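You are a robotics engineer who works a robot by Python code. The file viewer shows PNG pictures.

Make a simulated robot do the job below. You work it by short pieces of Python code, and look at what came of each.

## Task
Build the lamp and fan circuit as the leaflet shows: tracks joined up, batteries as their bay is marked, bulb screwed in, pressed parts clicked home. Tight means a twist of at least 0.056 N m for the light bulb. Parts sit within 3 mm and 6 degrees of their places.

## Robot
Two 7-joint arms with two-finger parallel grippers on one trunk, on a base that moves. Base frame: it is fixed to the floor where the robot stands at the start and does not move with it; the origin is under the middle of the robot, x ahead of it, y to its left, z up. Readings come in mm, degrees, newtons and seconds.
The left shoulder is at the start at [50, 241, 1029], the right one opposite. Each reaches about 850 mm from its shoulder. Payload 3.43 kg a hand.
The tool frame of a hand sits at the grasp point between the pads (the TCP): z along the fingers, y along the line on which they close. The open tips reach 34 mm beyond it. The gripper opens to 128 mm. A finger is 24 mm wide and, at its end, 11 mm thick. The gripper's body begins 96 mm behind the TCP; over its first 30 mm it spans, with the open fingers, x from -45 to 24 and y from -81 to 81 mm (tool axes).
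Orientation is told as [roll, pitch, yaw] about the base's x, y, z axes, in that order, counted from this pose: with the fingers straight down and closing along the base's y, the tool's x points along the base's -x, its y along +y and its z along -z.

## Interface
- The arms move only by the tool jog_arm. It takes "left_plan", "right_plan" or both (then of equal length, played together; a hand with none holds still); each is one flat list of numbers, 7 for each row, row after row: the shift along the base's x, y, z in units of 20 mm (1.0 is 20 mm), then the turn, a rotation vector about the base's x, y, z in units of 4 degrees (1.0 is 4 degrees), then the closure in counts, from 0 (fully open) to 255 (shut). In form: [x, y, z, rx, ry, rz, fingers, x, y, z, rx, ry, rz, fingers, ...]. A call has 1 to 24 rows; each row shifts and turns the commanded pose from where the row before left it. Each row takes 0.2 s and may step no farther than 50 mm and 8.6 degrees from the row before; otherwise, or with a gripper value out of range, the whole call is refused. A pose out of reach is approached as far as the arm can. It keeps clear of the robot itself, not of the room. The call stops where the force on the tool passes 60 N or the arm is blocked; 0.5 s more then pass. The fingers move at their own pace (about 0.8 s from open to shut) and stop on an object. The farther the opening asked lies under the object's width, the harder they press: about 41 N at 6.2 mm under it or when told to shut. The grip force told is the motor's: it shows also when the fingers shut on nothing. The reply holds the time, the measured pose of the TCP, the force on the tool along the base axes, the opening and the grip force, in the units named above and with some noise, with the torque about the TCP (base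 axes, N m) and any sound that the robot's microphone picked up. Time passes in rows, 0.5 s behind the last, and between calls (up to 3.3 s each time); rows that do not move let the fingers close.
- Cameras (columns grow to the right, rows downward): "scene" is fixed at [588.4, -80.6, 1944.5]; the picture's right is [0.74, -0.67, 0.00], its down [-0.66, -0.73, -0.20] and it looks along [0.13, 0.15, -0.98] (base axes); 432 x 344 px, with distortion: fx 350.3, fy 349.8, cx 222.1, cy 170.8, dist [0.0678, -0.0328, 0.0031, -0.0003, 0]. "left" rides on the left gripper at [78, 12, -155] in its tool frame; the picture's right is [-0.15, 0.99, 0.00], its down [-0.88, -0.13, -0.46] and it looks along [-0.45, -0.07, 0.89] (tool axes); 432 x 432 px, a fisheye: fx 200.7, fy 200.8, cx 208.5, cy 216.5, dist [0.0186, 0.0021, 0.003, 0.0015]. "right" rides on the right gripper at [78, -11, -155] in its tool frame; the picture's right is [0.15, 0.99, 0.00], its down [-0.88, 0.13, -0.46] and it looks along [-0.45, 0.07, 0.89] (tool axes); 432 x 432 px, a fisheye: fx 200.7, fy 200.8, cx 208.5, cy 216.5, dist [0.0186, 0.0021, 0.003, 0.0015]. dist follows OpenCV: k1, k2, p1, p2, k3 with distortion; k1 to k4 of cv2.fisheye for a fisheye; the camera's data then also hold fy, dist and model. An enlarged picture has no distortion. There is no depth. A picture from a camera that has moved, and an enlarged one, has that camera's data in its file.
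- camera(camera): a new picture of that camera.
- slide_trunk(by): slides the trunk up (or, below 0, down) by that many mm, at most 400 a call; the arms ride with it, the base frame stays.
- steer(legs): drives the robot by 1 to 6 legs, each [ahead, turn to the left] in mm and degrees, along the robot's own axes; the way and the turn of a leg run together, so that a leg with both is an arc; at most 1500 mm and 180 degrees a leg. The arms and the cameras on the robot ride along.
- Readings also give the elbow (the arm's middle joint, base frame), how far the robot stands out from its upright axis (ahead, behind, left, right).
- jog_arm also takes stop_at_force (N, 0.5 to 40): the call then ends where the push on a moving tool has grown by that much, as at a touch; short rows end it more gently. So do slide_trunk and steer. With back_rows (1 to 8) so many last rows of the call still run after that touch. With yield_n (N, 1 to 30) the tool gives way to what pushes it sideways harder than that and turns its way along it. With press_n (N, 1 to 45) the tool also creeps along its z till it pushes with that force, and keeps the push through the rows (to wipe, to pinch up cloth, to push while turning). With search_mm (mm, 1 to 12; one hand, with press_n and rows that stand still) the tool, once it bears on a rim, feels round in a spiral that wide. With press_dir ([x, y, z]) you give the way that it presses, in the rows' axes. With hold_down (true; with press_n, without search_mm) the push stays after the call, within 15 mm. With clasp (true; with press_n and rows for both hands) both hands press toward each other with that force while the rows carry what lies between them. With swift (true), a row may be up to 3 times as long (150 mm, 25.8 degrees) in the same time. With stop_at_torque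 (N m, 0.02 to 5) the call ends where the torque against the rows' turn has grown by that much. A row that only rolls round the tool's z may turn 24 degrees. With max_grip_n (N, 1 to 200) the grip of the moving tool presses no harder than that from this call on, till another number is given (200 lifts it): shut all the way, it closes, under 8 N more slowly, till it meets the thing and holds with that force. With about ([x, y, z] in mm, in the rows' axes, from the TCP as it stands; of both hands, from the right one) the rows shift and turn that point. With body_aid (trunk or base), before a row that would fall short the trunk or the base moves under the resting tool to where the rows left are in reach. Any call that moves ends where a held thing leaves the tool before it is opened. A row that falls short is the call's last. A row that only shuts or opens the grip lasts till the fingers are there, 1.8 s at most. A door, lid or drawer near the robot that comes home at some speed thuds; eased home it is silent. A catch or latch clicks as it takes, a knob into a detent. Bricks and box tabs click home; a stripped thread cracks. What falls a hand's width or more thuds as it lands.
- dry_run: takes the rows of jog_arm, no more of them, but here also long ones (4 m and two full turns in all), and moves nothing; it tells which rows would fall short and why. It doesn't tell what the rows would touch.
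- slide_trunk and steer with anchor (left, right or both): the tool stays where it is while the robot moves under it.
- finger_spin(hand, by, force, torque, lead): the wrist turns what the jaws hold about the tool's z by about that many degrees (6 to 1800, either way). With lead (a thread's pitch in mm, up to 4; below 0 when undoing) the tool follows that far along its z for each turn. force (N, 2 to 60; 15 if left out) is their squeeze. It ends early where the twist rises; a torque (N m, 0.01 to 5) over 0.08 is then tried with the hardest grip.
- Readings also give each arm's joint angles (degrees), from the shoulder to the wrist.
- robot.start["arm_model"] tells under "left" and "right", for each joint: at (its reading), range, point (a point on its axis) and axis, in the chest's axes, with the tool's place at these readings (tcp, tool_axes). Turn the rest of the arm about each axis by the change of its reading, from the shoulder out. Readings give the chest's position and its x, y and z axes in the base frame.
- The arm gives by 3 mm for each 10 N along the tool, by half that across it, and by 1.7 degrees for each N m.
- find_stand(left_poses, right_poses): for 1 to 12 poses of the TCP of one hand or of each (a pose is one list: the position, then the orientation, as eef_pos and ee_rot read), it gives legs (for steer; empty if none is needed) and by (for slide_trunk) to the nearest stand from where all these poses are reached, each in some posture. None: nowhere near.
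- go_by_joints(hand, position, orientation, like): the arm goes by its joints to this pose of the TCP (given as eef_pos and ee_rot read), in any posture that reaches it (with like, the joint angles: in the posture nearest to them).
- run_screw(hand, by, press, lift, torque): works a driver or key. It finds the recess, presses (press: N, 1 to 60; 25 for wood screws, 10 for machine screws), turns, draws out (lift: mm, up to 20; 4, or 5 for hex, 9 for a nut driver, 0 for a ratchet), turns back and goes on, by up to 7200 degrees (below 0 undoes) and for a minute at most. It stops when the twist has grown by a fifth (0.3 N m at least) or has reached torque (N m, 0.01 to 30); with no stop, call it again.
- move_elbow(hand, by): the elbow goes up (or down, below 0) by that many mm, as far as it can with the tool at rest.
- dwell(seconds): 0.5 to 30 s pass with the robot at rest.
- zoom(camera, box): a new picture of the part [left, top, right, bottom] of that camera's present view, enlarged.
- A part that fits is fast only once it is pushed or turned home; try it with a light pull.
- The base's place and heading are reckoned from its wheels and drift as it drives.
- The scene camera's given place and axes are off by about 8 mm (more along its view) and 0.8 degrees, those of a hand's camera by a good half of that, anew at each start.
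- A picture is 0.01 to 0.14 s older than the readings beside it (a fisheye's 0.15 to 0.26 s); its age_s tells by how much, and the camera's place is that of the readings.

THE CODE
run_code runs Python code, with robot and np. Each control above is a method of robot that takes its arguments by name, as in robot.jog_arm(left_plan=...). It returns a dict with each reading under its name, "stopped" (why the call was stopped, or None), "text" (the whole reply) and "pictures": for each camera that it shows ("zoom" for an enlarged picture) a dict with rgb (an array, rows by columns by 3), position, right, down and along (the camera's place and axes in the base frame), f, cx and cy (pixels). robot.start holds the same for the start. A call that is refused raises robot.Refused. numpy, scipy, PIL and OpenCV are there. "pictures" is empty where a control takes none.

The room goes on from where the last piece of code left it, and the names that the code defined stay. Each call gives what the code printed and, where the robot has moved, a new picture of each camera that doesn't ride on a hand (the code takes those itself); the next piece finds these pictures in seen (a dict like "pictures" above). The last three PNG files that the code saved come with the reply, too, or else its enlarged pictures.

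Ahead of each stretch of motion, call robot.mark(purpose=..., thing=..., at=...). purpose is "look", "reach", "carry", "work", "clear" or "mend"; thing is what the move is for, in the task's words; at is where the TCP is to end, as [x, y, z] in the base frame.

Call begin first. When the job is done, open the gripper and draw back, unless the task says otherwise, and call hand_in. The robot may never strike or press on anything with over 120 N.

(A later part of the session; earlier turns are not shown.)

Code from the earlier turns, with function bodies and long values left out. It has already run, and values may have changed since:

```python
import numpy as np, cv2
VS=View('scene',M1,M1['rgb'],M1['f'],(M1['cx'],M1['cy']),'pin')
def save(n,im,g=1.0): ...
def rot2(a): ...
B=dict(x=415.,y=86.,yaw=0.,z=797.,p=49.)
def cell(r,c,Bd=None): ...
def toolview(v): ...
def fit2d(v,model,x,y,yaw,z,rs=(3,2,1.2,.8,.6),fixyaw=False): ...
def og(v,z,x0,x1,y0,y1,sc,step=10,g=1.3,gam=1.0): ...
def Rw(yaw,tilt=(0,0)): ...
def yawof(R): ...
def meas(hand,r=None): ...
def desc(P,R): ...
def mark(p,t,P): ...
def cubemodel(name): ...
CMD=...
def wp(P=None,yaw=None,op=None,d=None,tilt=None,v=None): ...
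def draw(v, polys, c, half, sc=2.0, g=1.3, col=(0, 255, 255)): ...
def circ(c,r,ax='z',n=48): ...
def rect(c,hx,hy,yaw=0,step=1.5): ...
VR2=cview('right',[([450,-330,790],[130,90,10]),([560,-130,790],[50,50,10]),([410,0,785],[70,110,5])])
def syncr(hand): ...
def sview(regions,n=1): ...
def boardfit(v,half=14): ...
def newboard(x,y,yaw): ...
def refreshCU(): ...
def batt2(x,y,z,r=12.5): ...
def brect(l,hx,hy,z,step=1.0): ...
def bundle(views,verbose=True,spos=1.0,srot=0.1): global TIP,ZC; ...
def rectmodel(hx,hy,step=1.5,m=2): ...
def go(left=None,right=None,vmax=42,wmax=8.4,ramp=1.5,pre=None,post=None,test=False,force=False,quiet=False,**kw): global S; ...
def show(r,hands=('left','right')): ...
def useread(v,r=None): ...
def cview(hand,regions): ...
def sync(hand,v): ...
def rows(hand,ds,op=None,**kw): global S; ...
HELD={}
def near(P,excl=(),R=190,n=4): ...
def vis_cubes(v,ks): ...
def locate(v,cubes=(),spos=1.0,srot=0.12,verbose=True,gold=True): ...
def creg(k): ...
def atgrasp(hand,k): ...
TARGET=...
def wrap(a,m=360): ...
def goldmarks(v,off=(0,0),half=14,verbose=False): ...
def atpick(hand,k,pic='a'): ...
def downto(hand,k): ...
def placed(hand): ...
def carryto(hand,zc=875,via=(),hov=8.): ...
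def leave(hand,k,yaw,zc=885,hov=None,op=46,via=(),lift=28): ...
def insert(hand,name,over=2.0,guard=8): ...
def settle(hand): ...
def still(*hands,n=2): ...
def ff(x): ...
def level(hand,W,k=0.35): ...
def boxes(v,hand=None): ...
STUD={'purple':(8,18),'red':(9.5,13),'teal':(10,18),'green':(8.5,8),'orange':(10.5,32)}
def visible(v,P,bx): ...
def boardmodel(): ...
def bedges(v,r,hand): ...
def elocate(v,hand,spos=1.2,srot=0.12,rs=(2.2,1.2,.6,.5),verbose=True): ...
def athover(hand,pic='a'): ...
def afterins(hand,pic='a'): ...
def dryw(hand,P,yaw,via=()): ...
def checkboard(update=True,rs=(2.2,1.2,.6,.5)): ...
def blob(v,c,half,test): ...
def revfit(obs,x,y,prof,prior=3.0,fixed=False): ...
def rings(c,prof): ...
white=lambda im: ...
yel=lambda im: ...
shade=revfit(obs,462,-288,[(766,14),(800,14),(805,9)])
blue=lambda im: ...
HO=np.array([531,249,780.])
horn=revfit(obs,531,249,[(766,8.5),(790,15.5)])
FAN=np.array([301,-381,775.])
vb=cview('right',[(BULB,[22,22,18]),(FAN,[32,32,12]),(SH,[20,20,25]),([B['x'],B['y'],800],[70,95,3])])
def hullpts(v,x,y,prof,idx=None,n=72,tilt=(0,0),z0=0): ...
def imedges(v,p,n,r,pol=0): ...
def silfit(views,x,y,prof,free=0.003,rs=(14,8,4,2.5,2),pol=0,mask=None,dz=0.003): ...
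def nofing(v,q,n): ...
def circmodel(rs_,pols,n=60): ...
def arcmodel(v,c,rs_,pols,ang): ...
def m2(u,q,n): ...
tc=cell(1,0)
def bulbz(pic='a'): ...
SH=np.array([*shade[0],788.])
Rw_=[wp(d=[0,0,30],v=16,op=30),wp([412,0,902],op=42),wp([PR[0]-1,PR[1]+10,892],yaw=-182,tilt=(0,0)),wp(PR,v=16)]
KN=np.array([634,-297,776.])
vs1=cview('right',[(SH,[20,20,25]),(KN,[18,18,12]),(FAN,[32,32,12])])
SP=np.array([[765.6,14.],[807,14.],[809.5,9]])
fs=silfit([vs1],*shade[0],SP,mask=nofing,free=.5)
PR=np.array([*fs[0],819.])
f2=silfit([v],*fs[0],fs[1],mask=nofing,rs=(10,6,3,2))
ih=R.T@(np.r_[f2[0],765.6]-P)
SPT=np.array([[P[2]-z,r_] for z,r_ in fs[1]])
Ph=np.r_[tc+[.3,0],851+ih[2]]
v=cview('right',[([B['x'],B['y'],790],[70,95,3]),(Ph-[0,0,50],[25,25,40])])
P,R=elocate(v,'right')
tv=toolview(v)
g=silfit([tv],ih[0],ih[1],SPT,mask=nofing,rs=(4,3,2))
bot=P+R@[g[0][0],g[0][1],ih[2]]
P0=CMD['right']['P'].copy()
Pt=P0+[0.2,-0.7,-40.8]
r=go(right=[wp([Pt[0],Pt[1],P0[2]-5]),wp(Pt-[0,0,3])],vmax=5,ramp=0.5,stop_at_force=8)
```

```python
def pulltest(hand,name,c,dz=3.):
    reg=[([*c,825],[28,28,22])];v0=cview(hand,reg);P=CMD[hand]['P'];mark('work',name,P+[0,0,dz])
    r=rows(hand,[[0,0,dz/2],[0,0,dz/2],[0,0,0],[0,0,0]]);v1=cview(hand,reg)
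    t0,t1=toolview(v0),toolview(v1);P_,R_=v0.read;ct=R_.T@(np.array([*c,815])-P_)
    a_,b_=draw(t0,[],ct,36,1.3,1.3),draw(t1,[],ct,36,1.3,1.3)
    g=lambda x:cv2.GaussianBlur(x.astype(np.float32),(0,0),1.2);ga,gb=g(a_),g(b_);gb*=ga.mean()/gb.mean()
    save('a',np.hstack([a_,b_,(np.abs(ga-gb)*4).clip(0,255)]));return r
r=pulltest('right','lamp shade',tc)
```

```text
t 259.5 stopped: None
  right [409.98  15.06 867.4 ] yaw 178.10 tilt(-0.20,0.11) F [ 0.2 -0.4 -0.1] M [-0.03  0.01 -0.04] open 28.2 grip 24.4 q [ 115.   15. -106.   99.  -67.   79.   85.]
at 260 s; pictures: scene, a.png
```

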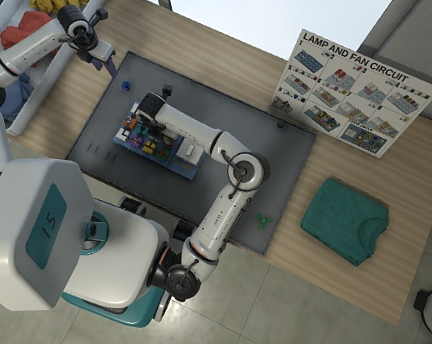

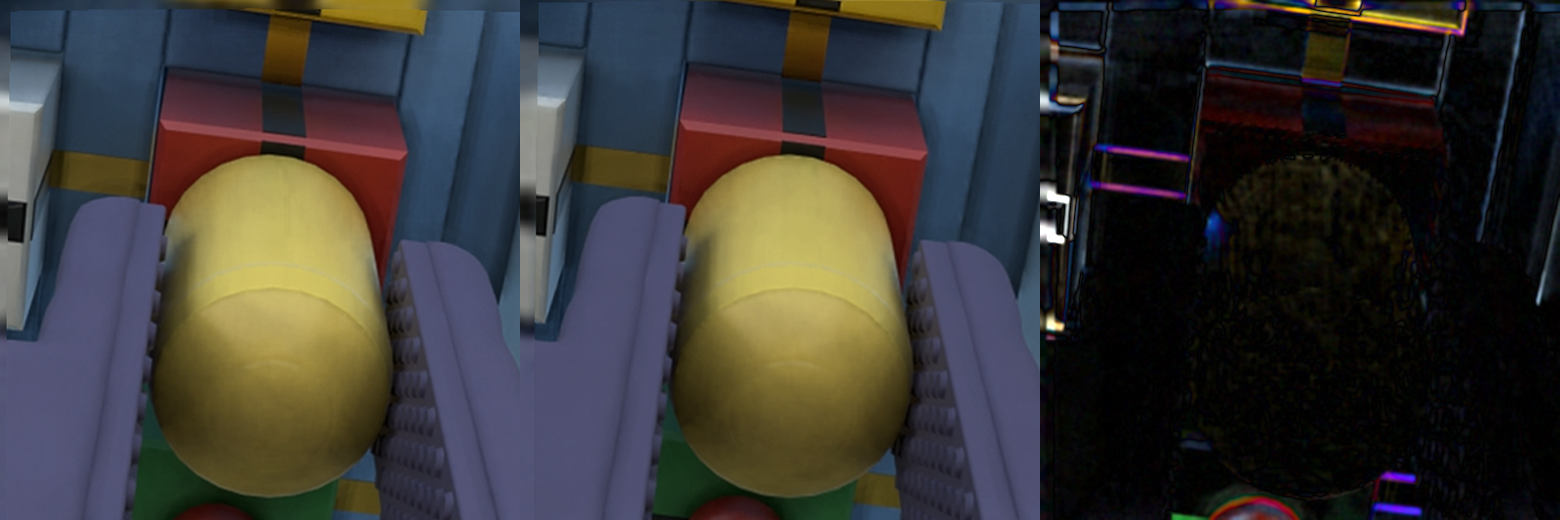

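```python
kn=silfit([vs1,VS],634,-297,[(765.6,10.7),(781,10.7),(782.5,9.5)],free=1.0,rs=(8,5,3,2));print(kn)
save('a',np.hstack([draw(u,rings(*kn[:2]),KN,22,1.0,1.8) for u in (vs1,VS)]))
mark('work','lamp shade',Pt);r=rows('right',[[0,0,-1.7],[0,0,-1.7]])
STUD['red']=(15,46);HELD['right']={}
syncr('left');CMD['left']['tilt']=np.array([-0.2,-0.19])
PR=np.array([*kn[0],845.]);PL=np.array([*horn[0],850.])
Rw_=[wp(d=[0,0,38],v=18),wp([420,0,912]),wp([PR[0]-10,PR[1]+14,872],yaw=-180),wp(PR,v=16)]
Lw=[wp(PL+[0,4,18],op=44,yaw=178.5,tilt=(0,0)),wp(PL,v=16)]
go(left=Lw,right=Rw_+[wp(d=[0,0,-42])],pre={'right':38},test=True)
mark('reach','black knob',PR)
r=go(left=Lw,right=Rw_,pre={'right':38},post=still('right'))
vk=cview('right',[(KN,[18,18,12])]);vh=cview('left',[(HO,[22,22,16]),([B['x'],B['y'],800],[70,95,3])]);print(desc(*vk.read),desc(*vh.read))
k2=silfit([vk],*kn[0],kn[1],mask=nofing,rs=(12,6,3,2));h2=silfit([vh],*horn[0],horn[1],mask=nofing,rs=(12,6,3,2),free=.3);print(k2,h2)
save('b',np.hstack([draw(vk,rings(*k2[:2]),KN,26,1.4,1.8),draw(vh,rings(*h2[:2]),HO,26,1.4,1.5)]))
```

```text
(array([ 636.83, -299.88]), array([[765.7 ,  11.17],
       [780.58,  11.27],
       [782.5 ,   9.5 ]]), 0.67)
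t 260.2 stopped: None
  right [410.49  14.74 865.9 ] yaw 178.00 tilt(0.01,0.20) F [ 1.4 -0.5  0.1] M [ 0.02 -0.08 -0.04] open 28.2 grip 25.0 q [ 115.   15. -106.   99.  -67.   78.   85.]
17 rows: every row is in reach
t 264.4 stopped: None
  left [530.54 250.52 850.5 ] yaw 178.40 tilt(0.20,-0.11) F [-0.3 -0.4 -0. ] M [0.   0.01 0.02] open 44.8 grip 0.0 q [ 98.  34. -92.  77. -85.  94.  37.]
  right [ 635.61 -302.08  844.4 ] yaw -179.90 tilt(-0.10,-0.10) F [ 0.3 -0.   0.2] M [-0.   -0.01  0.02] open 38.0 grip 0.0 q [ 103.   35. -109.   50.  -74.   88.   18.]
[ 634.39 -301.36  844.9 ] yaw -179.89 tilt(-0.16,-0.06) [531.2  250.62 849.94] yaw 178.43 tilt(0.18,-0.04)
(array([ 636.44, -301.75]), array([[765.7 ,  11.17],
       [780.58,  11.27],
       [782.5 ,   9.5 ]]), 0.83) (array([531. , 249.8]), array([[765.85,   8.94],
       [790.28,  15.95]]), 0.92)
at 264 s; pictures: scene, a.png, b.png
```

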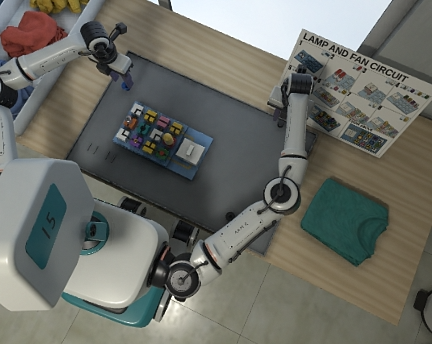

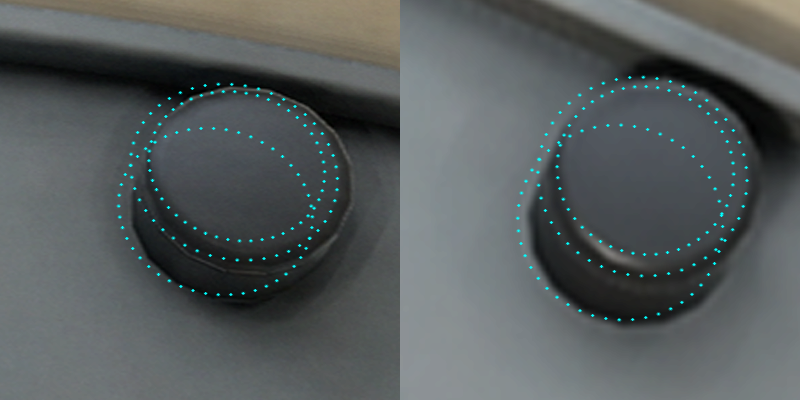

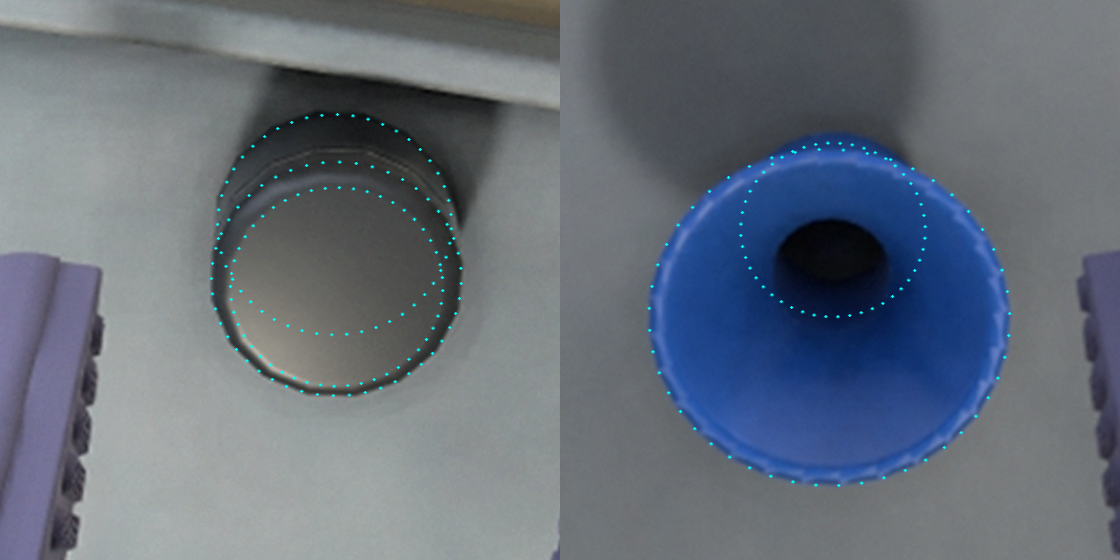

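```python
save('a',np.hstack([og(VS,765.6,615,675,-330,-270,8,10,1.8),og(vs1,765.6,615,675,-330,-270,8,10,1.8),og(vk,777,615,675,-330,-270,8,10,1.6)]))
```

```text
at 264 s; pictures: a.png
```

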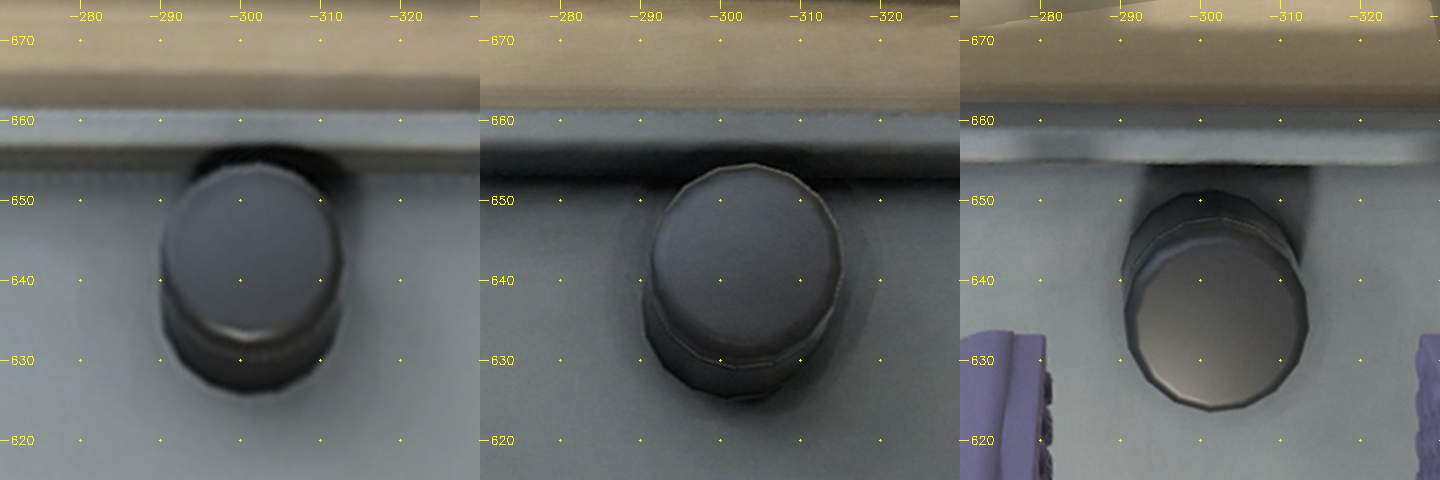

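```python
sync('right',vk);sync('left',vh)
PR=np.array([k2[0][0]-0.5,k2[0][1],805.]);PL=np.array([*h2[0],813.]);mark('reach','black knob',PR)
r=go(left=[wp(PL+[0,0,22],v=11,tilt=CMD['left']['tilt']*.4),wp(PL,v=11)],right=[wp(PR+[0,0,22],v=11),wp(PR,v=11)],post={'left':[0],'right':[0]},max_grip_n=30)
vk2=cview('right',[(KN,[18,18,12])]);vh2=cview('left',[(HO,[22,22,16])])
HP=np.array([[765.6,9.8],[790.3,15.95]]);KP=np.array([[765.6,11.2],[780.6,11.25],[782.5,9.5]])
k3=silfit([vk2],*k2[0],KP,mask=nofing,rs=(12,6,3,2));h3=silfit([vh2],*h2[0],HP,mask=nofing,rs=(12,6,3,2))
for hd,u,f,pr in (('right',vk2,k3,KP),('left',vh2,h3,HP)):
    P,R=u.read;ih=R.T@(np.r_[f[0],765.6]-P);print(hd,desc(P,R),f[0],f[2],ih.round(2));HELD[hd]=dict(p=ih,prof=np.array([[P[2]-z,r_] for z,r_ in pr]),box=([0,0,ih[2]-12],[16,16,13]));sync(hd,u)
save('b',np.hstack([draw(vk2,rings(*k3[:2]),KN,26,1.4,1.8),draw(vh2,rings(*h3[:2]),HO,26,1.4,1.5)]))
```

```text
t 267.7 stopped: None
  left [532.34 249.89 813.1 ] yaw 178.40 tilt(0.20,-0.11) F [ 0.3  0.6 -0.8] M [-0.    0.02 -0.02] open 30.3 grip 24.8 q [ 94.  34. -93.  78. -87.  90.  37.]
  right [ 638.68 -301.18  805.3 ] yaw -179.90 tilt(-0.10,-0.10) F [0.2 0.6 0.6] M [-0.01  0.    0.  ] open 22.1 grip 24.0 q [  99.   34. -109.   50.  -75.   84.   18.]
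right [ 637.9  -301.02  805.17] yaw -179.89 tilt(-0.12,-0.13) [ 636.87 -301.6 ] 0.94 [-0.95  0.49 39.57]
left [531.8  250.82 813.86] yaw 178.40 tilt(0.09,-0.05) [530.67 251.1 ] 0.82 [-1.22 -0.29 48.26]
at 268 s; pictures: scene, b.png
```

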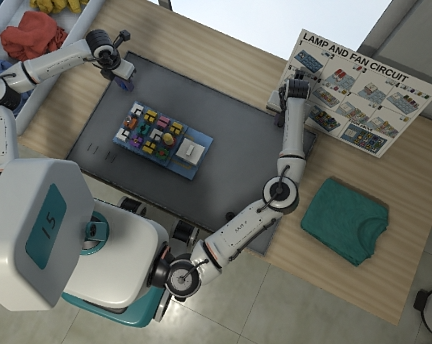

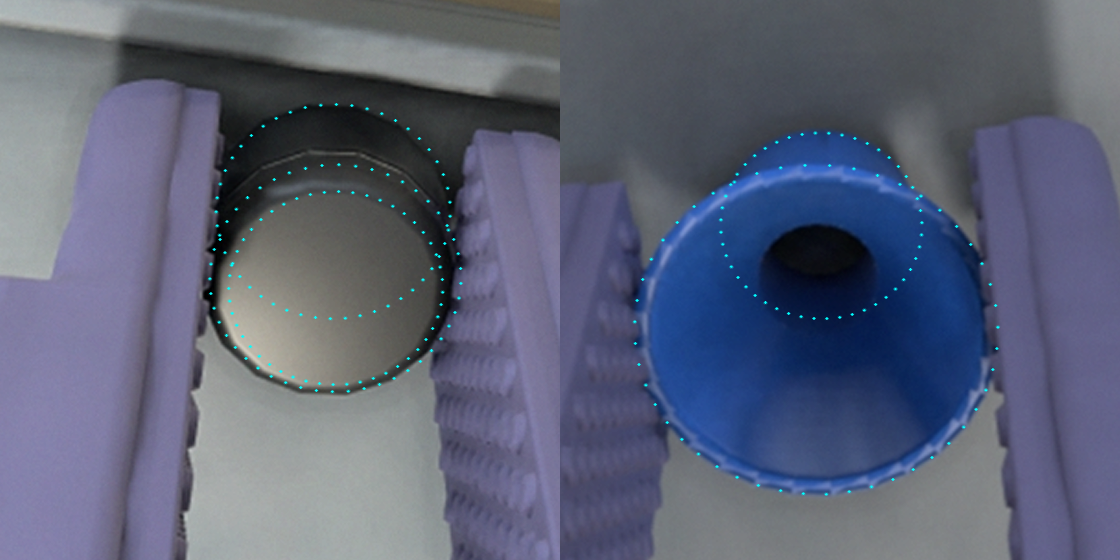

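```python
STUD.update(purple=(7.5,14),teal=(9.5,10))
def partover(hand,k,name,zc,ztop,yaw,via=()):
    H=HELD[hand];c=cell(*TARGET[k][:2]);P0=CMD[hand]['P'];y0=CMD[hand]['yaw'];Ph=np.r_[c-(Rw(yaw)@H['p'])[:2],ztop+8+H['p'][2]]
    pts=[np.array(q,float) for q in via];u=Ph[:2]-pts[-1][:2];u/=np.linalg.norm(u)
    W=[wp(d=[0,0,24],v=20)]+[wp(q,yaw=y0+(yaw-y0)*(i+.3)/(len(pts)+.3)) for i,q in enumerate(pts)]+[wp([*(Ph[:2]-u*4),zc],yaw=yaw),wp(Ph,v=16)]
    return level(hand,W),Ph
def cubepos(v,hand,k):
    tc=cell(*TARGET[k][:2]);yaw=TARGET[k][2]+B['yaw'];Pm,Nm,pol,typ=cubemodel(k);z=B['z']+22
    Wp=np.c_[Pm@rot2(yaw).T+tc,np.full(len(Pm),z+.4)];Nw=np.c_[Nm@rot2(yaw).T,np.zeros(len(Pm))];bx=boxes(v,hand);bx=[b for b in bx if not(np.allclose(b[0][:2],tc) and b[0][2]<z)]
    keep=visible(v,Wp+Nw*1.2+[0,0,1],bx)&visible(v,Wp-Nw*1.2+[0,0,1],bx)
    f=fit2d(v,(Pm[keep],Nm[keep],pol[keep],typ[keep]),tc[0],tc[1],yaw,z,rs=(1.4,.8,.5));print('cube',k,'n',keep.sum(),np.round([f['x']-tc[0],f['y']-tc[1],f['yaw']-yaw],2),f['dw'],f['inl']);return f
def partlook(hand,k,extra):
    H=HELD[hand];tc=cell(*TARGET[k][:2]);Pc=CMD[hand]['P']
    v=cview(hand,[([B['x'],B['y'],790],[70,95,3]),(Pc-[0,0,45],[32,32,28])]);P,R=elocate(v,hand);f=cubepos(v,hand,k)
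    tv=toolview(v);tv.istool=1;g=silfit([tv],H['p'][0],H['p'][1],H['prof'],mask=nofing,rs=(4,3,2));bot=P+R@[*g[0],H['p'][2]]
    c=np.array([f['x'],f['y']]);print('in hand',g[0],g[2],'was',H['p'].round(2),'| bottom',bot.round(2),'err',(c-bot[:2]).round(2));H.update(v=v,err=c-bot[:2],bot=bot,c=c)
    save('a',draw(v,[v.eP,rect(np.r_[c,B['z']+22],16.8,16.8,f['yaw'],2.5)]+[circ(P+R@[*g[0],z],r_) for z,r_ in H['prof']]+[circ([*c,B['z']+22+h_],r_,n=24) for h_,r_ in extra],np.r_[tc,828],42,2,1.4));return H
Rw_,PR=partover('right','purple','black knob',908,825.5,-181.5,via=[(615,-270,860),(470,-50,912)])
go(right=Rw_,post=still('right'),test=True);mark('carry','black knob',PR)
r=go(right=Rw_,post=still('right'))
H=partlook('right','purple',[(0,7),(3,7),(14,2.5)])
```

```text
20 rows: every row is in reach
t 271.8 stopped: None
  right [362.72 118.31 875.1 ] yaw 178.50 tilt(-0.09,0.20) F [-0.   0.2 -0.2] M [-0.02 -0.    0.01] open 22.1 grip 24.4 q [ 115.   -3. -102.   88.  -64.   79.   92.]
elocate: n 334 inl 1.00 [362.41 118.88 874.79] yaw 178.45 tilt(-0.18,0.24) | adj [ 1.25  0.4   0.02  0.03  0.01 -0.04] sd [0.35 0.29 0.12]
cube purple n 51 [-0.09 -0.69  0.41] [ 0.01  0.08 -0.01] 1.0
in hand [-0.7  -0.17] 0.8 was [-0.95  0.49 39.57] | bottom [361.59 119.24 835.22] err [ 0.43 -2.76]
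at 272 s; pictures: scene, a.png
```

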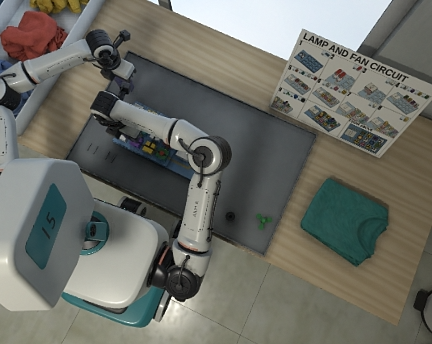

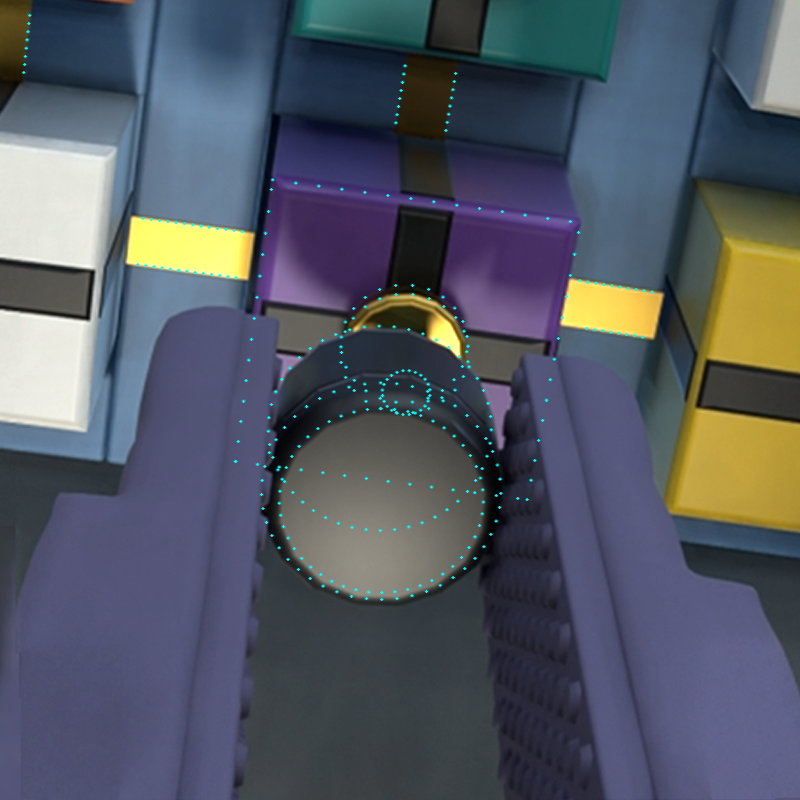

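```python
def presson(hand,name,zend,first=4,gain=0.95,guard=8):
    H=HELD[hand];sync(hand,H['v']);P0=CMD[hand]['P'].copy();z0=meas(hand)[0][2];Pt=P0+[*(H['err']*gain),zend-H['bot'][2]];mark('work',name,Pt)
    r=go(**{hand:[wp([Pt[0],Pt[1],P0[2]-first],v=3),wp(Pt-[0,0,2.5],v=4)]},ramp=0.5,stop_at_force=guard)
    print('part bottom now about %.1f'%(H['bot'][2]-(z0-meas(hand)[0][2])));return r
r=presson('right','black knob',811.6)
```

```text
t 274.0 stopped: stopped in row 8 (right hand): the force on the tool changed by as much as was asked; the commanded pose now lies on the row's line, as far along as the tool got
  right [363.76 116.37 852.8 ] yaw 178.50 tilt(-0.09,0.20) F [ 0.4 -0.3  0.9] M [0.03 0.02 0.02] open 22.1 grip 23.9 q [ 114.   -3. -104.   90.  -65.   76.   93.]
   heard : snap
part bottom now about 812.9
at 274 s; pictures: scene
```

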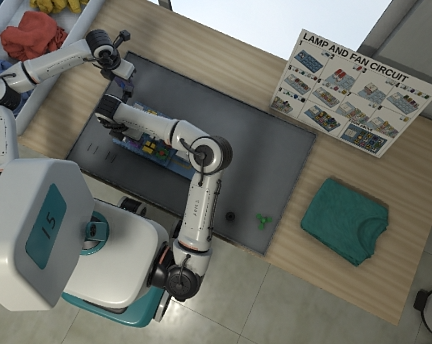

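```python
r=pulltest('right','black knob',cell(0,2))
```

```text
t 274.9 stopped: None
  right [364.24 115.42 856.9 ] yaw 178.40 tilt(0.10,-0.00) F [-0.   0.8 -0.6] M [ 0.04 -0.01 -0.02] open 22.1 grip 24.6 q [ 114.   -3. -103.   89.  -65.   77.   93.]
at 275 s; pictures: scene, a.png
```

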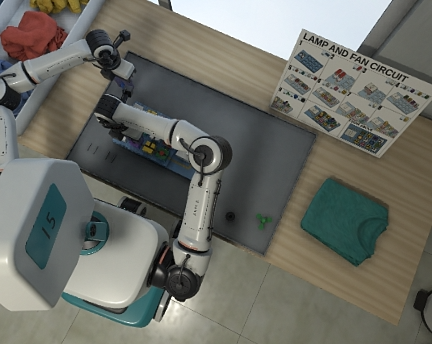

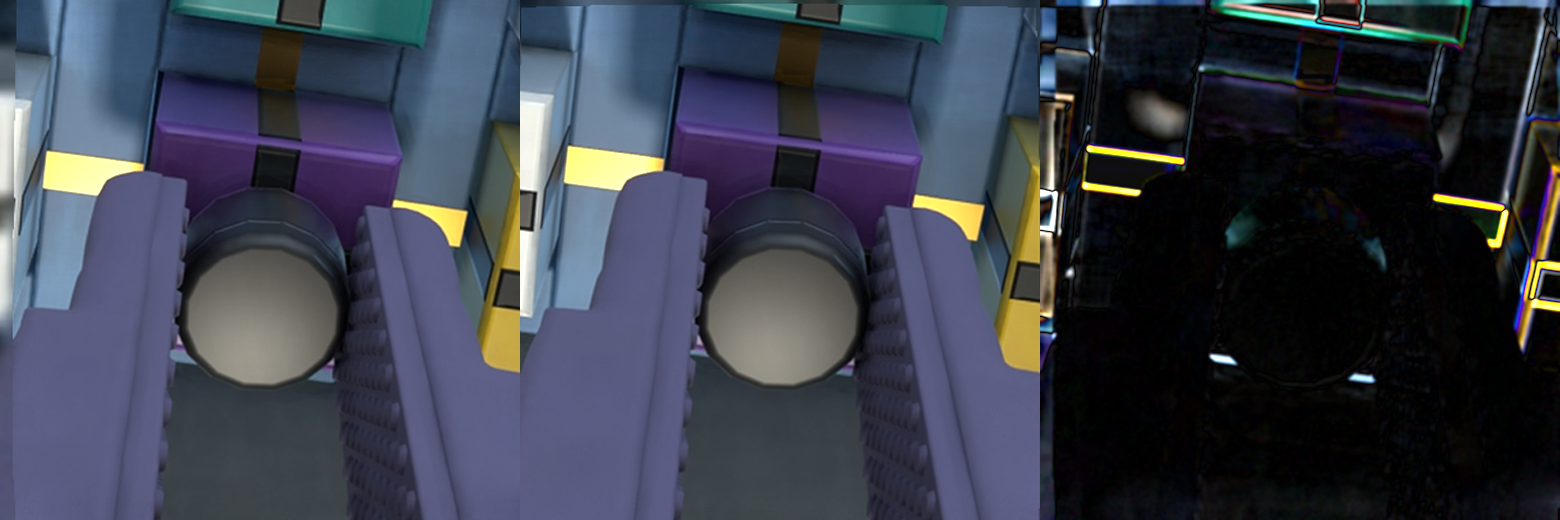

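```python
FAN=np.array([301.5,-381,775.])
save('a',np.hstack([og(u,768,265,340,-418,-343,6.5,10,1.6) for u in (VS,VR2,vb)]))
save('b',np.hstack([og(u,784,265,340,-418,-343,6.5,10,1.6) for u in (VS,VR2,vb)]))
print(VS.pose()[0],VR2.pose()[0],vb.pose()[0])
```

```text
[ 177.27601961 -288.84906188 1944.97958612] [ 426.69455921 -266.4083243  1117.95747537] [ 253.97205422 -193.68530651 1009.45515621]
at 275 s; pictures: a.png, b.png
```

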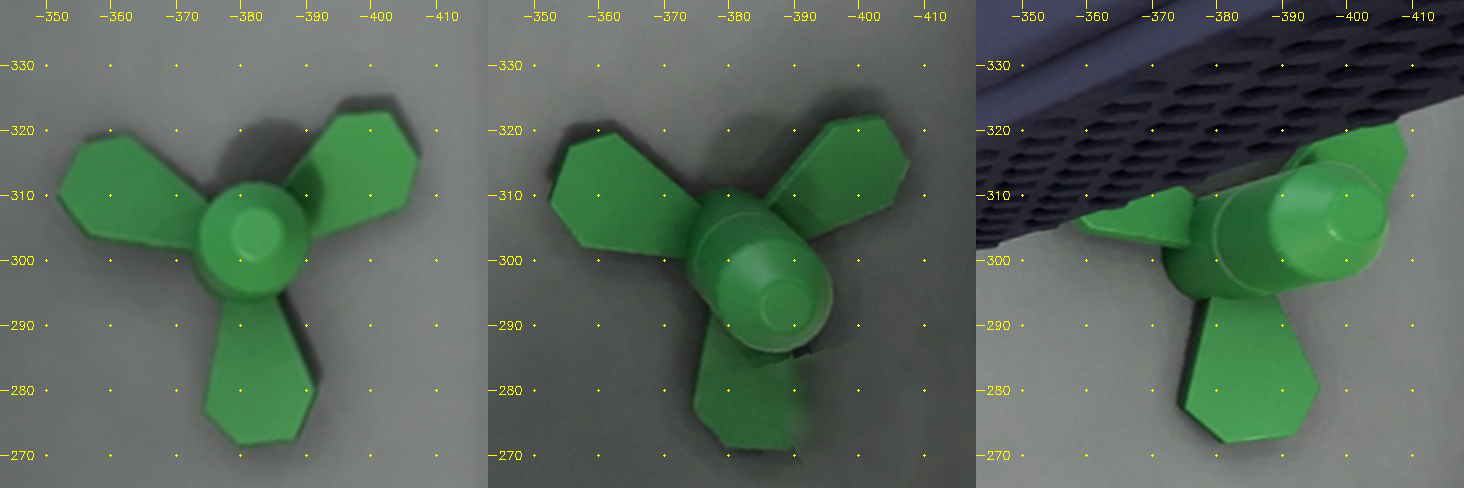

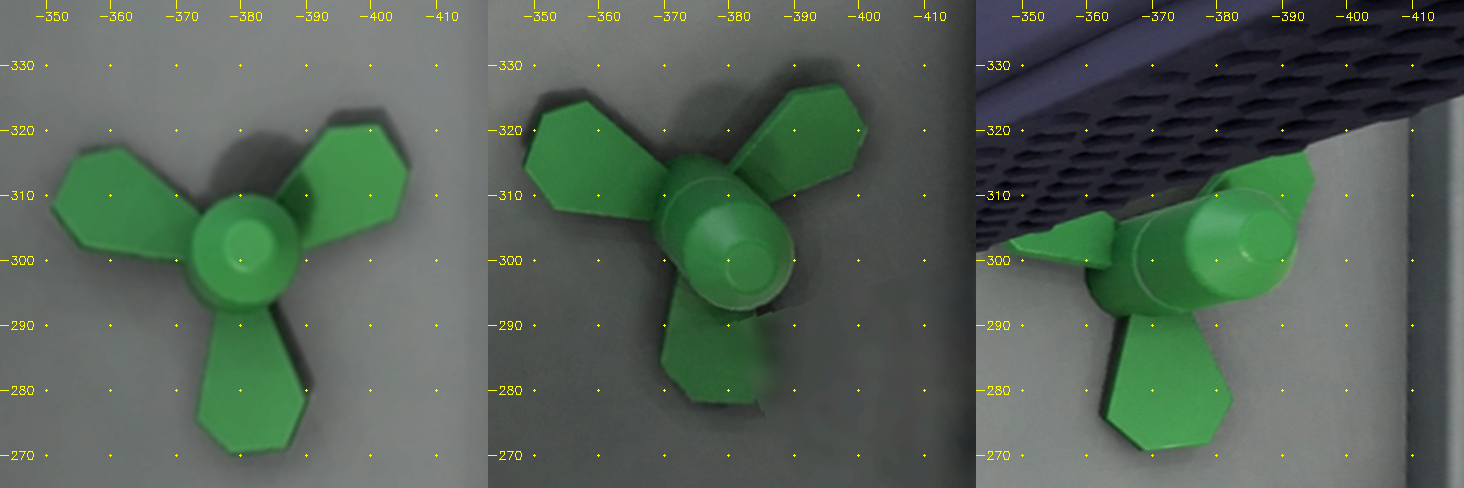

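```python
mark('work','black knob',CMD['right']['P']-[0,0,4]);r=rows('right',[[0,0,-2.2],[0,0,-2.2]]);HELD['right']={};STUD['purple']=(11.5,20)
FAN=np.array([301.5,-380.2,778.]);PR=np.array([FAN[0],FAN[1],850.])
Rw_=[wp(d=[0,0,26],v=18),wp([355,90,892]),wp([PR[0]+1,PR[1]+10,878],yaw=-204,tilt=(0,0)),wp(PR,v=16)]
Lw,PL=partover('left','teal','horn',897,821.5,178.5,via=[(522,240,880),(470,170,898)]);Lw=[wp(d=[0,0,3],v=1.2)]+Lw
go(left=Lw,right=Rw_+[wp(d=[0,0,-40])],pre={'right':32},test=True)
mark('carry','blue horn',PL)
r=go(left=Lw,right=Rw_,pre={'right':32},post=still('right'))
H=partlook('left','teal',[(0,9),(3,9),(10,4.5)])
```

```text
t 275.5 stopped: None
  right [364.32 114.3  852.7 ] yaw 178.50 tilt(0.11,0.20) F [-1.7  2.1  1.2] M [ 0.13  0.02 -0.03] open 22.1 grip 24.3 q [ 114.   -3. -104.   90.  -66.   76.   93.]
19 rows: every row is in reach
t 280.0 stopped: None
  left [413.54 115.2  877.5 ] yaw 178.40 tilt(0.10,-0.10) F [ 0.  -0.1 -0.4] M [ 0.    0.03 -0.04] open 30.3 grip 24.6 q [101.  28. -88. 103. -79.  94.  70.]
  right [ 302.02 -382.3   849.4 ] yaw 156.40 tilt(0.10,-0.26) F [ 0.2  0.  -0.3] M [0.   0.   0.03] open 32.1 grip 0.1 q [ 132.  102. -115.  134.  -85.  107.   63.]
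elocate: n 208 inl 1.00 [413.71 115.4  878.  ] yaw 178.35 tilt(0.20,-0.07) | adj [-0.56 -0.12 -0.04 -0.01 -0.08 -0.13] sd [0.36 0.42 0.19]
cube teal n 31 [-0.34 -0.53  0.46] [ 0.02  0.06 -0.03] 1.0
in hand [-1.25 -0.29] 0.8 was [-1.22 -0.29 48.26] | bottom [412.64 115.67 829.74] err [-0.88 -0.37]
at 280 s; pictures: scene, a.png
```

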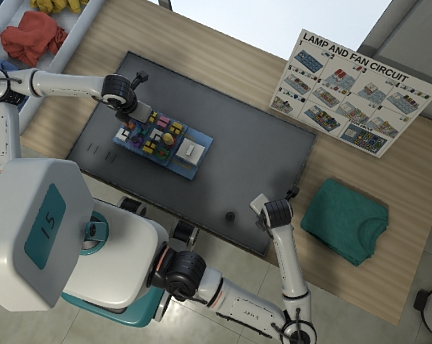

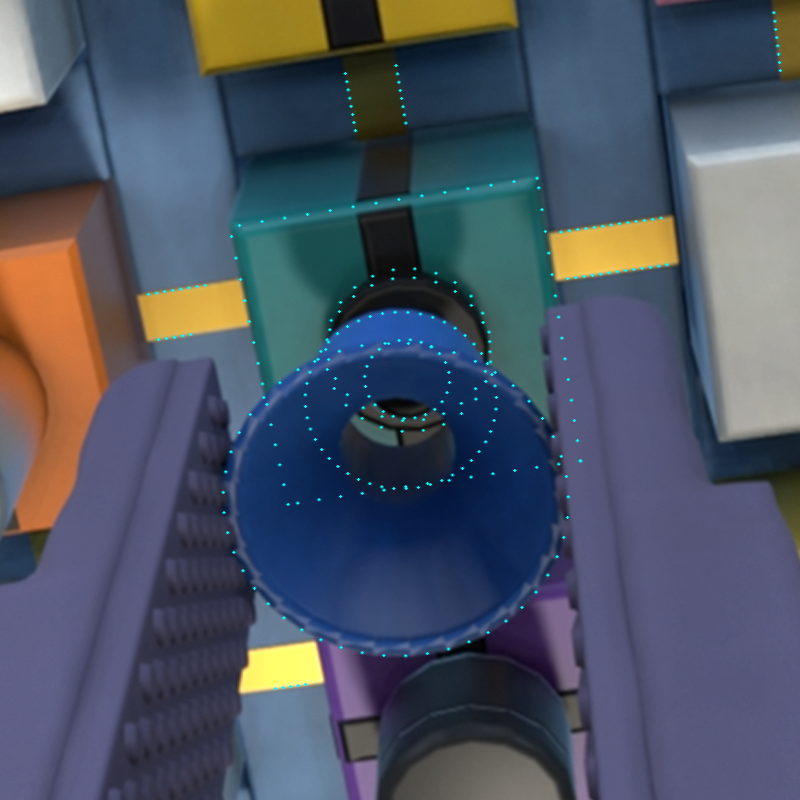

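```python
r=presson('left','blue horn',811.6)
```

```text
t 282.1 stopped: stopped in row 7 (left hand): the force on the tool changed by as much as was asked; the commanded pose now lies on the row's line, as far along as the tool got
  left [411.75 114.52 862.5 ] yaw 178.40 tilt(0.20,-0.11) F [-0.1 -0.1  1.4] M [-0.02 -0.02  0.  ] open 30.3 grip 24.0 q [ 99.  28. -89. 104. -81.  93.  70.]
   heard : snap
part bottom now about 814.7
at 282 s; pictures: scene
```

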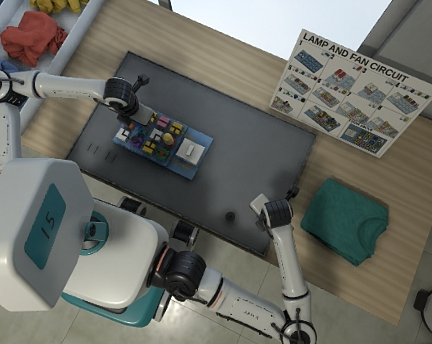

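```python
r=pulltest('left','blue horn',cell(1,2))
vf=cview('right',[(FAN,[32,32,14])]);P,R=vf.read;print(desc(P,R))
FP=np.array([[765.6,8.0],[787.5,8.0],[792,4.0]])
def mfar(u,q,n):
    d=u.proj(FAN+[0,0,10])-u.proj(FAN-[0,0,10]);d/=np.linalg.norm(d);return nofing(u,q,n)*((q-u.proj(FAN+[0,0,2]))@d>0)
ff_=silfit([vf],FAN[0],FAN[1],FP,mask=mfar,rs=(12,6,3,2),free=.3);print(ff_)
save('b',np.hstack([draw(vf,rings(*ff_[:2]),FAN,22,1.5,1.6),cv2.resize(og(vf,770,265,340,-418,-343,8,10,1.6),(600,600))]))
```

```text
t 283.0 stopped: None
  left [412.01 114.63 864.8 ] yaw 178.40 tilt(0.20,-0.11) F [-0.2  0.4 -0.6] M [ 0.   -0.02 -0.02] open 30.3 grip 23.7 q [ 99.  28. -89. 104. -81.  93.  70.]
[ 301.4  -381.33  849.58] yaw 156.38 tilt(0.06,-0.28)
(array([ 302.85, -381.3 ]), array([[765.6 ,   8.  ],
       [787.51,   8.36],
       [792.  ,   4.  ]]), 0.99)
at 283 s; pictures: scene, a.png, b.png
```

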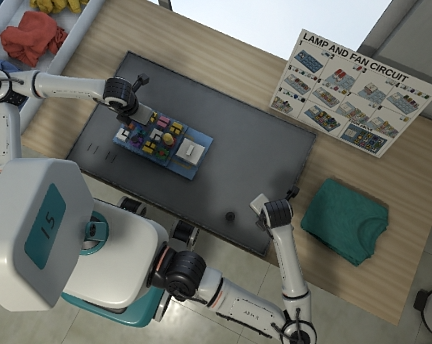

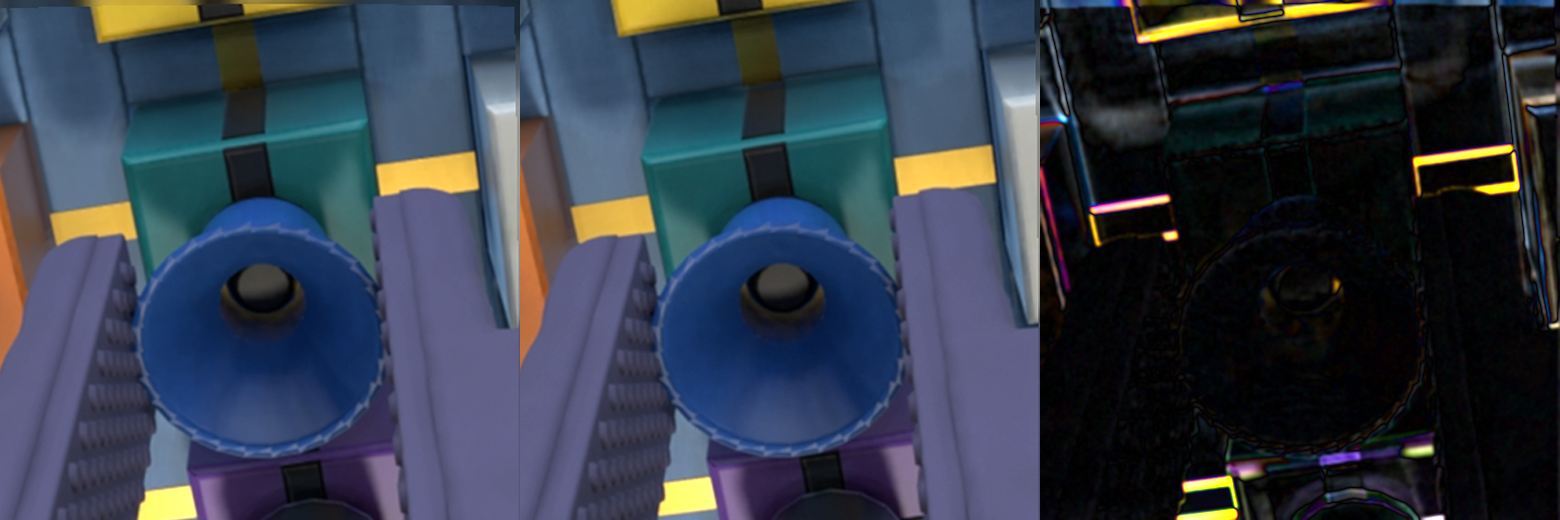

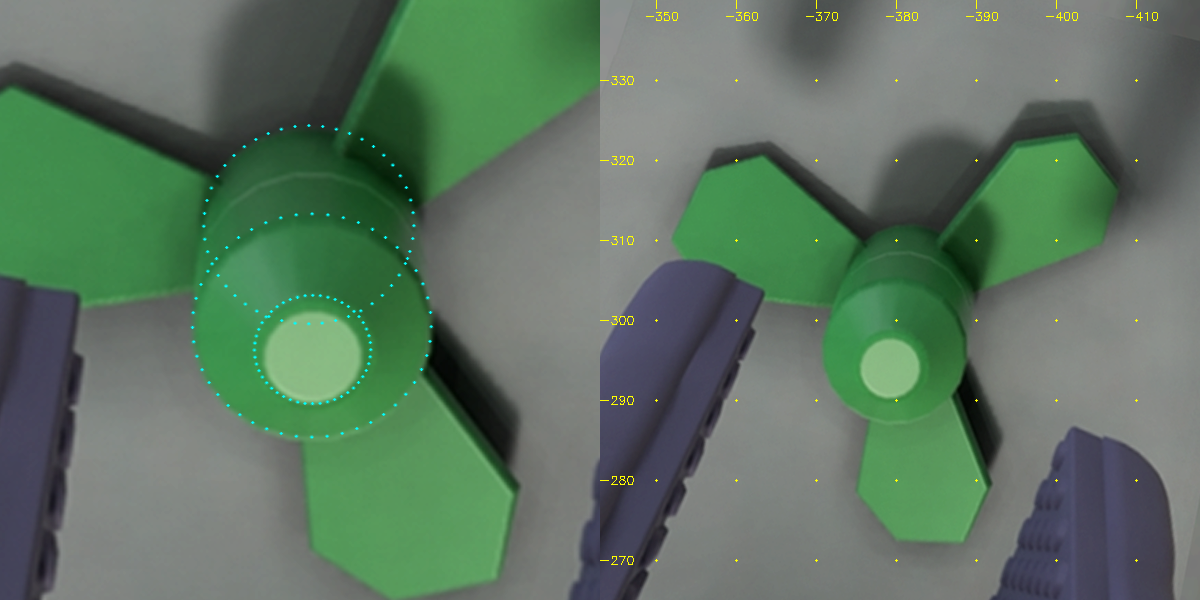

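```python
mark('work','blue horn',CMD['left']['P']-[0,0,3.6]);r=rows('left',[[0,0,-1.9],[0,0,-1.9]]);HELD['left']={};STUD['teal']=(16.5,29)
sync('right',vf);PR=np.array([*ff_[0],810.])
Lw=[wp(d=[0,0,38],v=16),wp([425,140,925],op=60),wp([470,380,980],op=128.2)];Rw_=[wp(PR+[0,0,22],v=11),wp(PR,v=11)]
mark('reach','green fan',PR)
r=go(left=Lw,right=Rw_,pre={'left':38},post={'right':[0]})
assert 14<r['right_opening']<19
checkboard()
vf2=cview('right',[(FAN,[32,32,14])]);P,R=vf2.read
FP=np.array([[765.6,8.2],[787.5,8.36],[792.5,3.5]])
f3=silfit([vf2],*ff_[0],FP,mask=mfar,rs=(12,6,3,2));ih=R.T@(np.r_[f3[0],765.6]-P);print(desc(P,R),f3[0],f3[2],ih.round(2))
HELD['right']=dict(p=ih,prof=np.array([[P[2]-z,r_] for z,r_ in FP]),box=([0,0,ih[2]-4],[31,31,4]));sync('right',vf2)
save('b',np.hstack([draw(vf2,rings(*f3[:2]),FAN,22,1.5,1.6),cv2.resize(og(vf2,770,265,340,-418,-343,8,10,1.6),(600,600))]))
```

```text
t 283.6 stopped: None
  left [412.26 114.96 861.4 ] yaw 178.40 tilt(0.20,-0.11) F [1.  0.3 4.5] M [0.02 0.01 0.02] open 30.3 grip 24.1 q [ 99.  28. -89. 104. -81.  93.  70.]
t 288.6 stopped: None
  left [470.46 380.22 978.9 ] yaw 178.80 tilt(0.00,0.00) F [0.  0.  0.4] M [ 0.02  0.   -0.01] open 128.1 grip 0.1 q [114.  51. -93.  80. -78. 108.  25.]
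  right [ 303.71 -382.13  810.1 ] yaw 156.40 tilt(0.06,-0.35) F [ 0.1  0.5 -0.2] M [-0.02 -0.02  0.01] open 15.9 grip 23.6 q [ 127.  104. -120.  135.  -92.  100.   61.]
board [411.34  90.84  -1.5 ] n 216 inl 0.93 was [411.43  90.84  -1.53]
[ 302.68 -381.51  809.88] yaw 156.36 tilt(0.04,-0.33) [ 304.41 -378.98] 0.93 [ 0.44 -3.23 44.27]
at 289 s; pictures: scene, b.png
```

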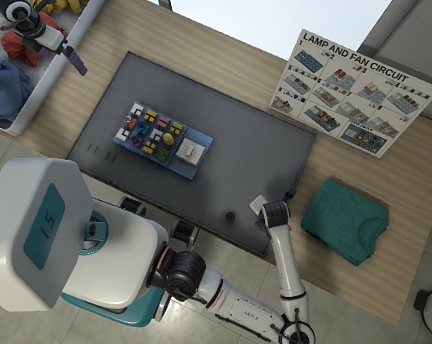

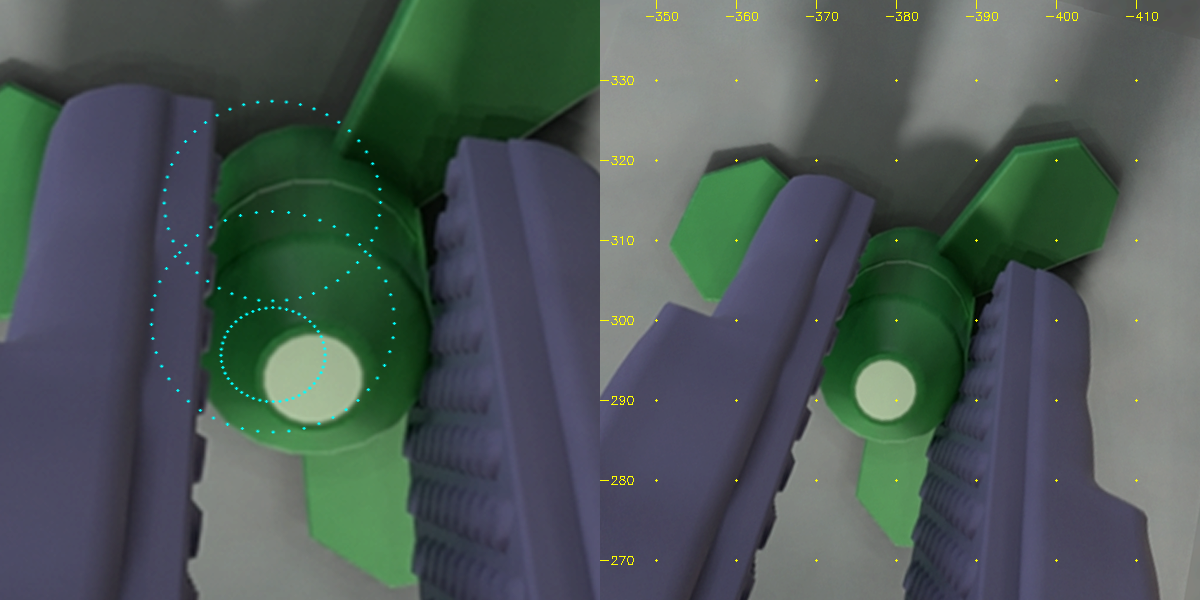

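```python
disc=circmodel([3.45],[-1])
for z in (792,793,794): f=fit2d(vf,disc,302.85,-381.3,0,z,rs=(2,1,.5),fixyaw=True);print(z,np.round([f['x'],f['y']],2),f['dw'],f['inl'])
ZF=793.2
f=fit2d(vf2,disc,302.7,-381.4,0,ZF,rs=(2,1,.5),fixyaw=True);P,R=vf2.read;ih=R.T@(np.array([f['x'],f['y'],765.6])-P);top=R.T@(np.array([f['x'],f['y'],ZF])-P);print(f['inl'],ih.round(2),top.round(2))
FP=np.array([[765.6,8.2],[787.5,8.36],[ZF,3.45]])
save('b',draw(vf2,rings([f['x'],f['y']],FP),FAN,22,1.5,1.6))
HELD['right']=dict(p=ih,top=top,prof=np.array([[P[2]-z,r_] for z,r_ in FP]),box=([0,0,ih[2]-4],[31,31,4]))
Rw_,PR=partover('right','orange','green fan',915,845,-181.1,via=[(310,-340,880),(385,-40,918)])
go(right=Rw_+[wp(d=[0,0,-20])],test=True)
```

```text
792 [ 302.31 -381.17] [-0.09] 1.0
793 [ 302.68 -381.25] [-0.11] 1.0
794 [ 303.06 -381.34] [-0.12] 1.0
1.0 [-0.6  -0.35 44.28] [-0.52 -0.21 16.68]
19 rows: every row is in reach
at 289 s; pictures: scene, b.png
```

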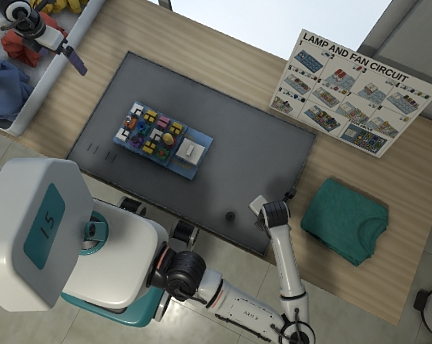

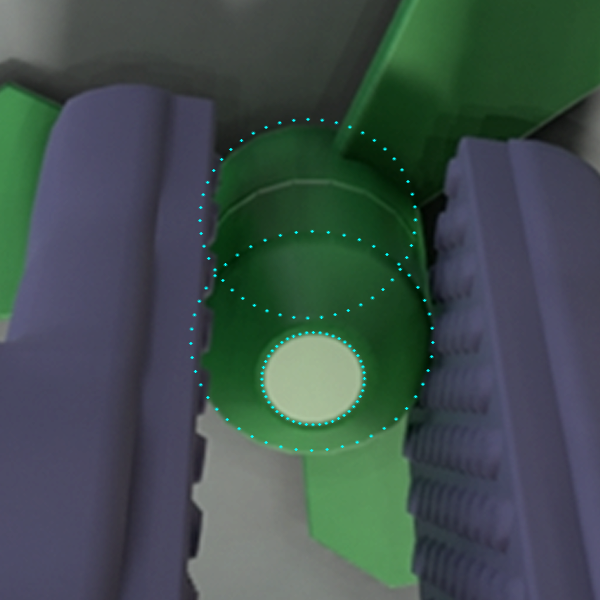

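```python
HELD['right']['p']=np.array([-0.75,-0.2,44.28]);STUD['orange']=(10.5,33)
mark('carry','green fan',PR)
r=go(right=Rw_,post=still('right'))
H=HELD['right'];tc=cell(1,3);Pc=CMD['right']['P']
v=cview('right',[([B['x'],B['y'],790],[70,95,3]),(Pc-[0,0,55],[34,34,36])]);P,R=elocate(v,'right');H['box']=([0,0,30],[9,9,15]);f=cubepos(v,'right','orange')
tv=toolview(v);g=fit2d(tv,circmodel([3.35],[0]),H['top'][0],H['top'][1],0,H['top'][2],rs=(.8,.5),fixyaw=True);print('top disc in hand',round(g['x'],2),round(g['y'],2),g['inl'])
bot=P+R@H['p'];c=np.array([f['x'],f['y']]);print('bottom',bot.round(2),'err',(c-bot[:2]).round(2),'pocket',(tc-bot[:2]).round(2));H.update(v=v,err=c-bot[:2],bot=bot)
save('a',draw(v,[v.eP,rect(np.r_[c,B['z']+22],16.8,16.8,f['yaw'],2.5),circ(bot,8.2)]+[circ([*c,B['z']+22+h_],r_,n=36) for h_,r_ in [(0,10),(23,10)]],np.r_[tc,835],45,2.2,1.4))
```

```text
t 292.7 stopped: None
  right [415.24 165.19 898.7 ] yaw 178.90 tilt(0.10,-0.00) F [-0.2  0.2 -0.2] M [-0.01  0.    0.  ] open 15.9 grip 22.9 q [ 113.  -13. -101.   64.  -62.   86.   80.]
elocate: n 134 inl 1.00 [414.23 166.66 898.18] yaw 178.96 tilt(-0.02,0.03) | adj [ 0.6   0.98 -0.81  0.04  0.09  0.05] sd [0.42 0.4  0.34]
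cube orange n 57 [ 0.81  0.63 -0.15] [ 0.17  0.05 -0.04] 0.93
top disc in hand -0.45 -0.2 1.0
bottom [413.46 166.89 853.9 ] err [ 0.77 -0.46] pocket [-0.03 -1.08]
at 293 s; pictures: scene, a.png
```

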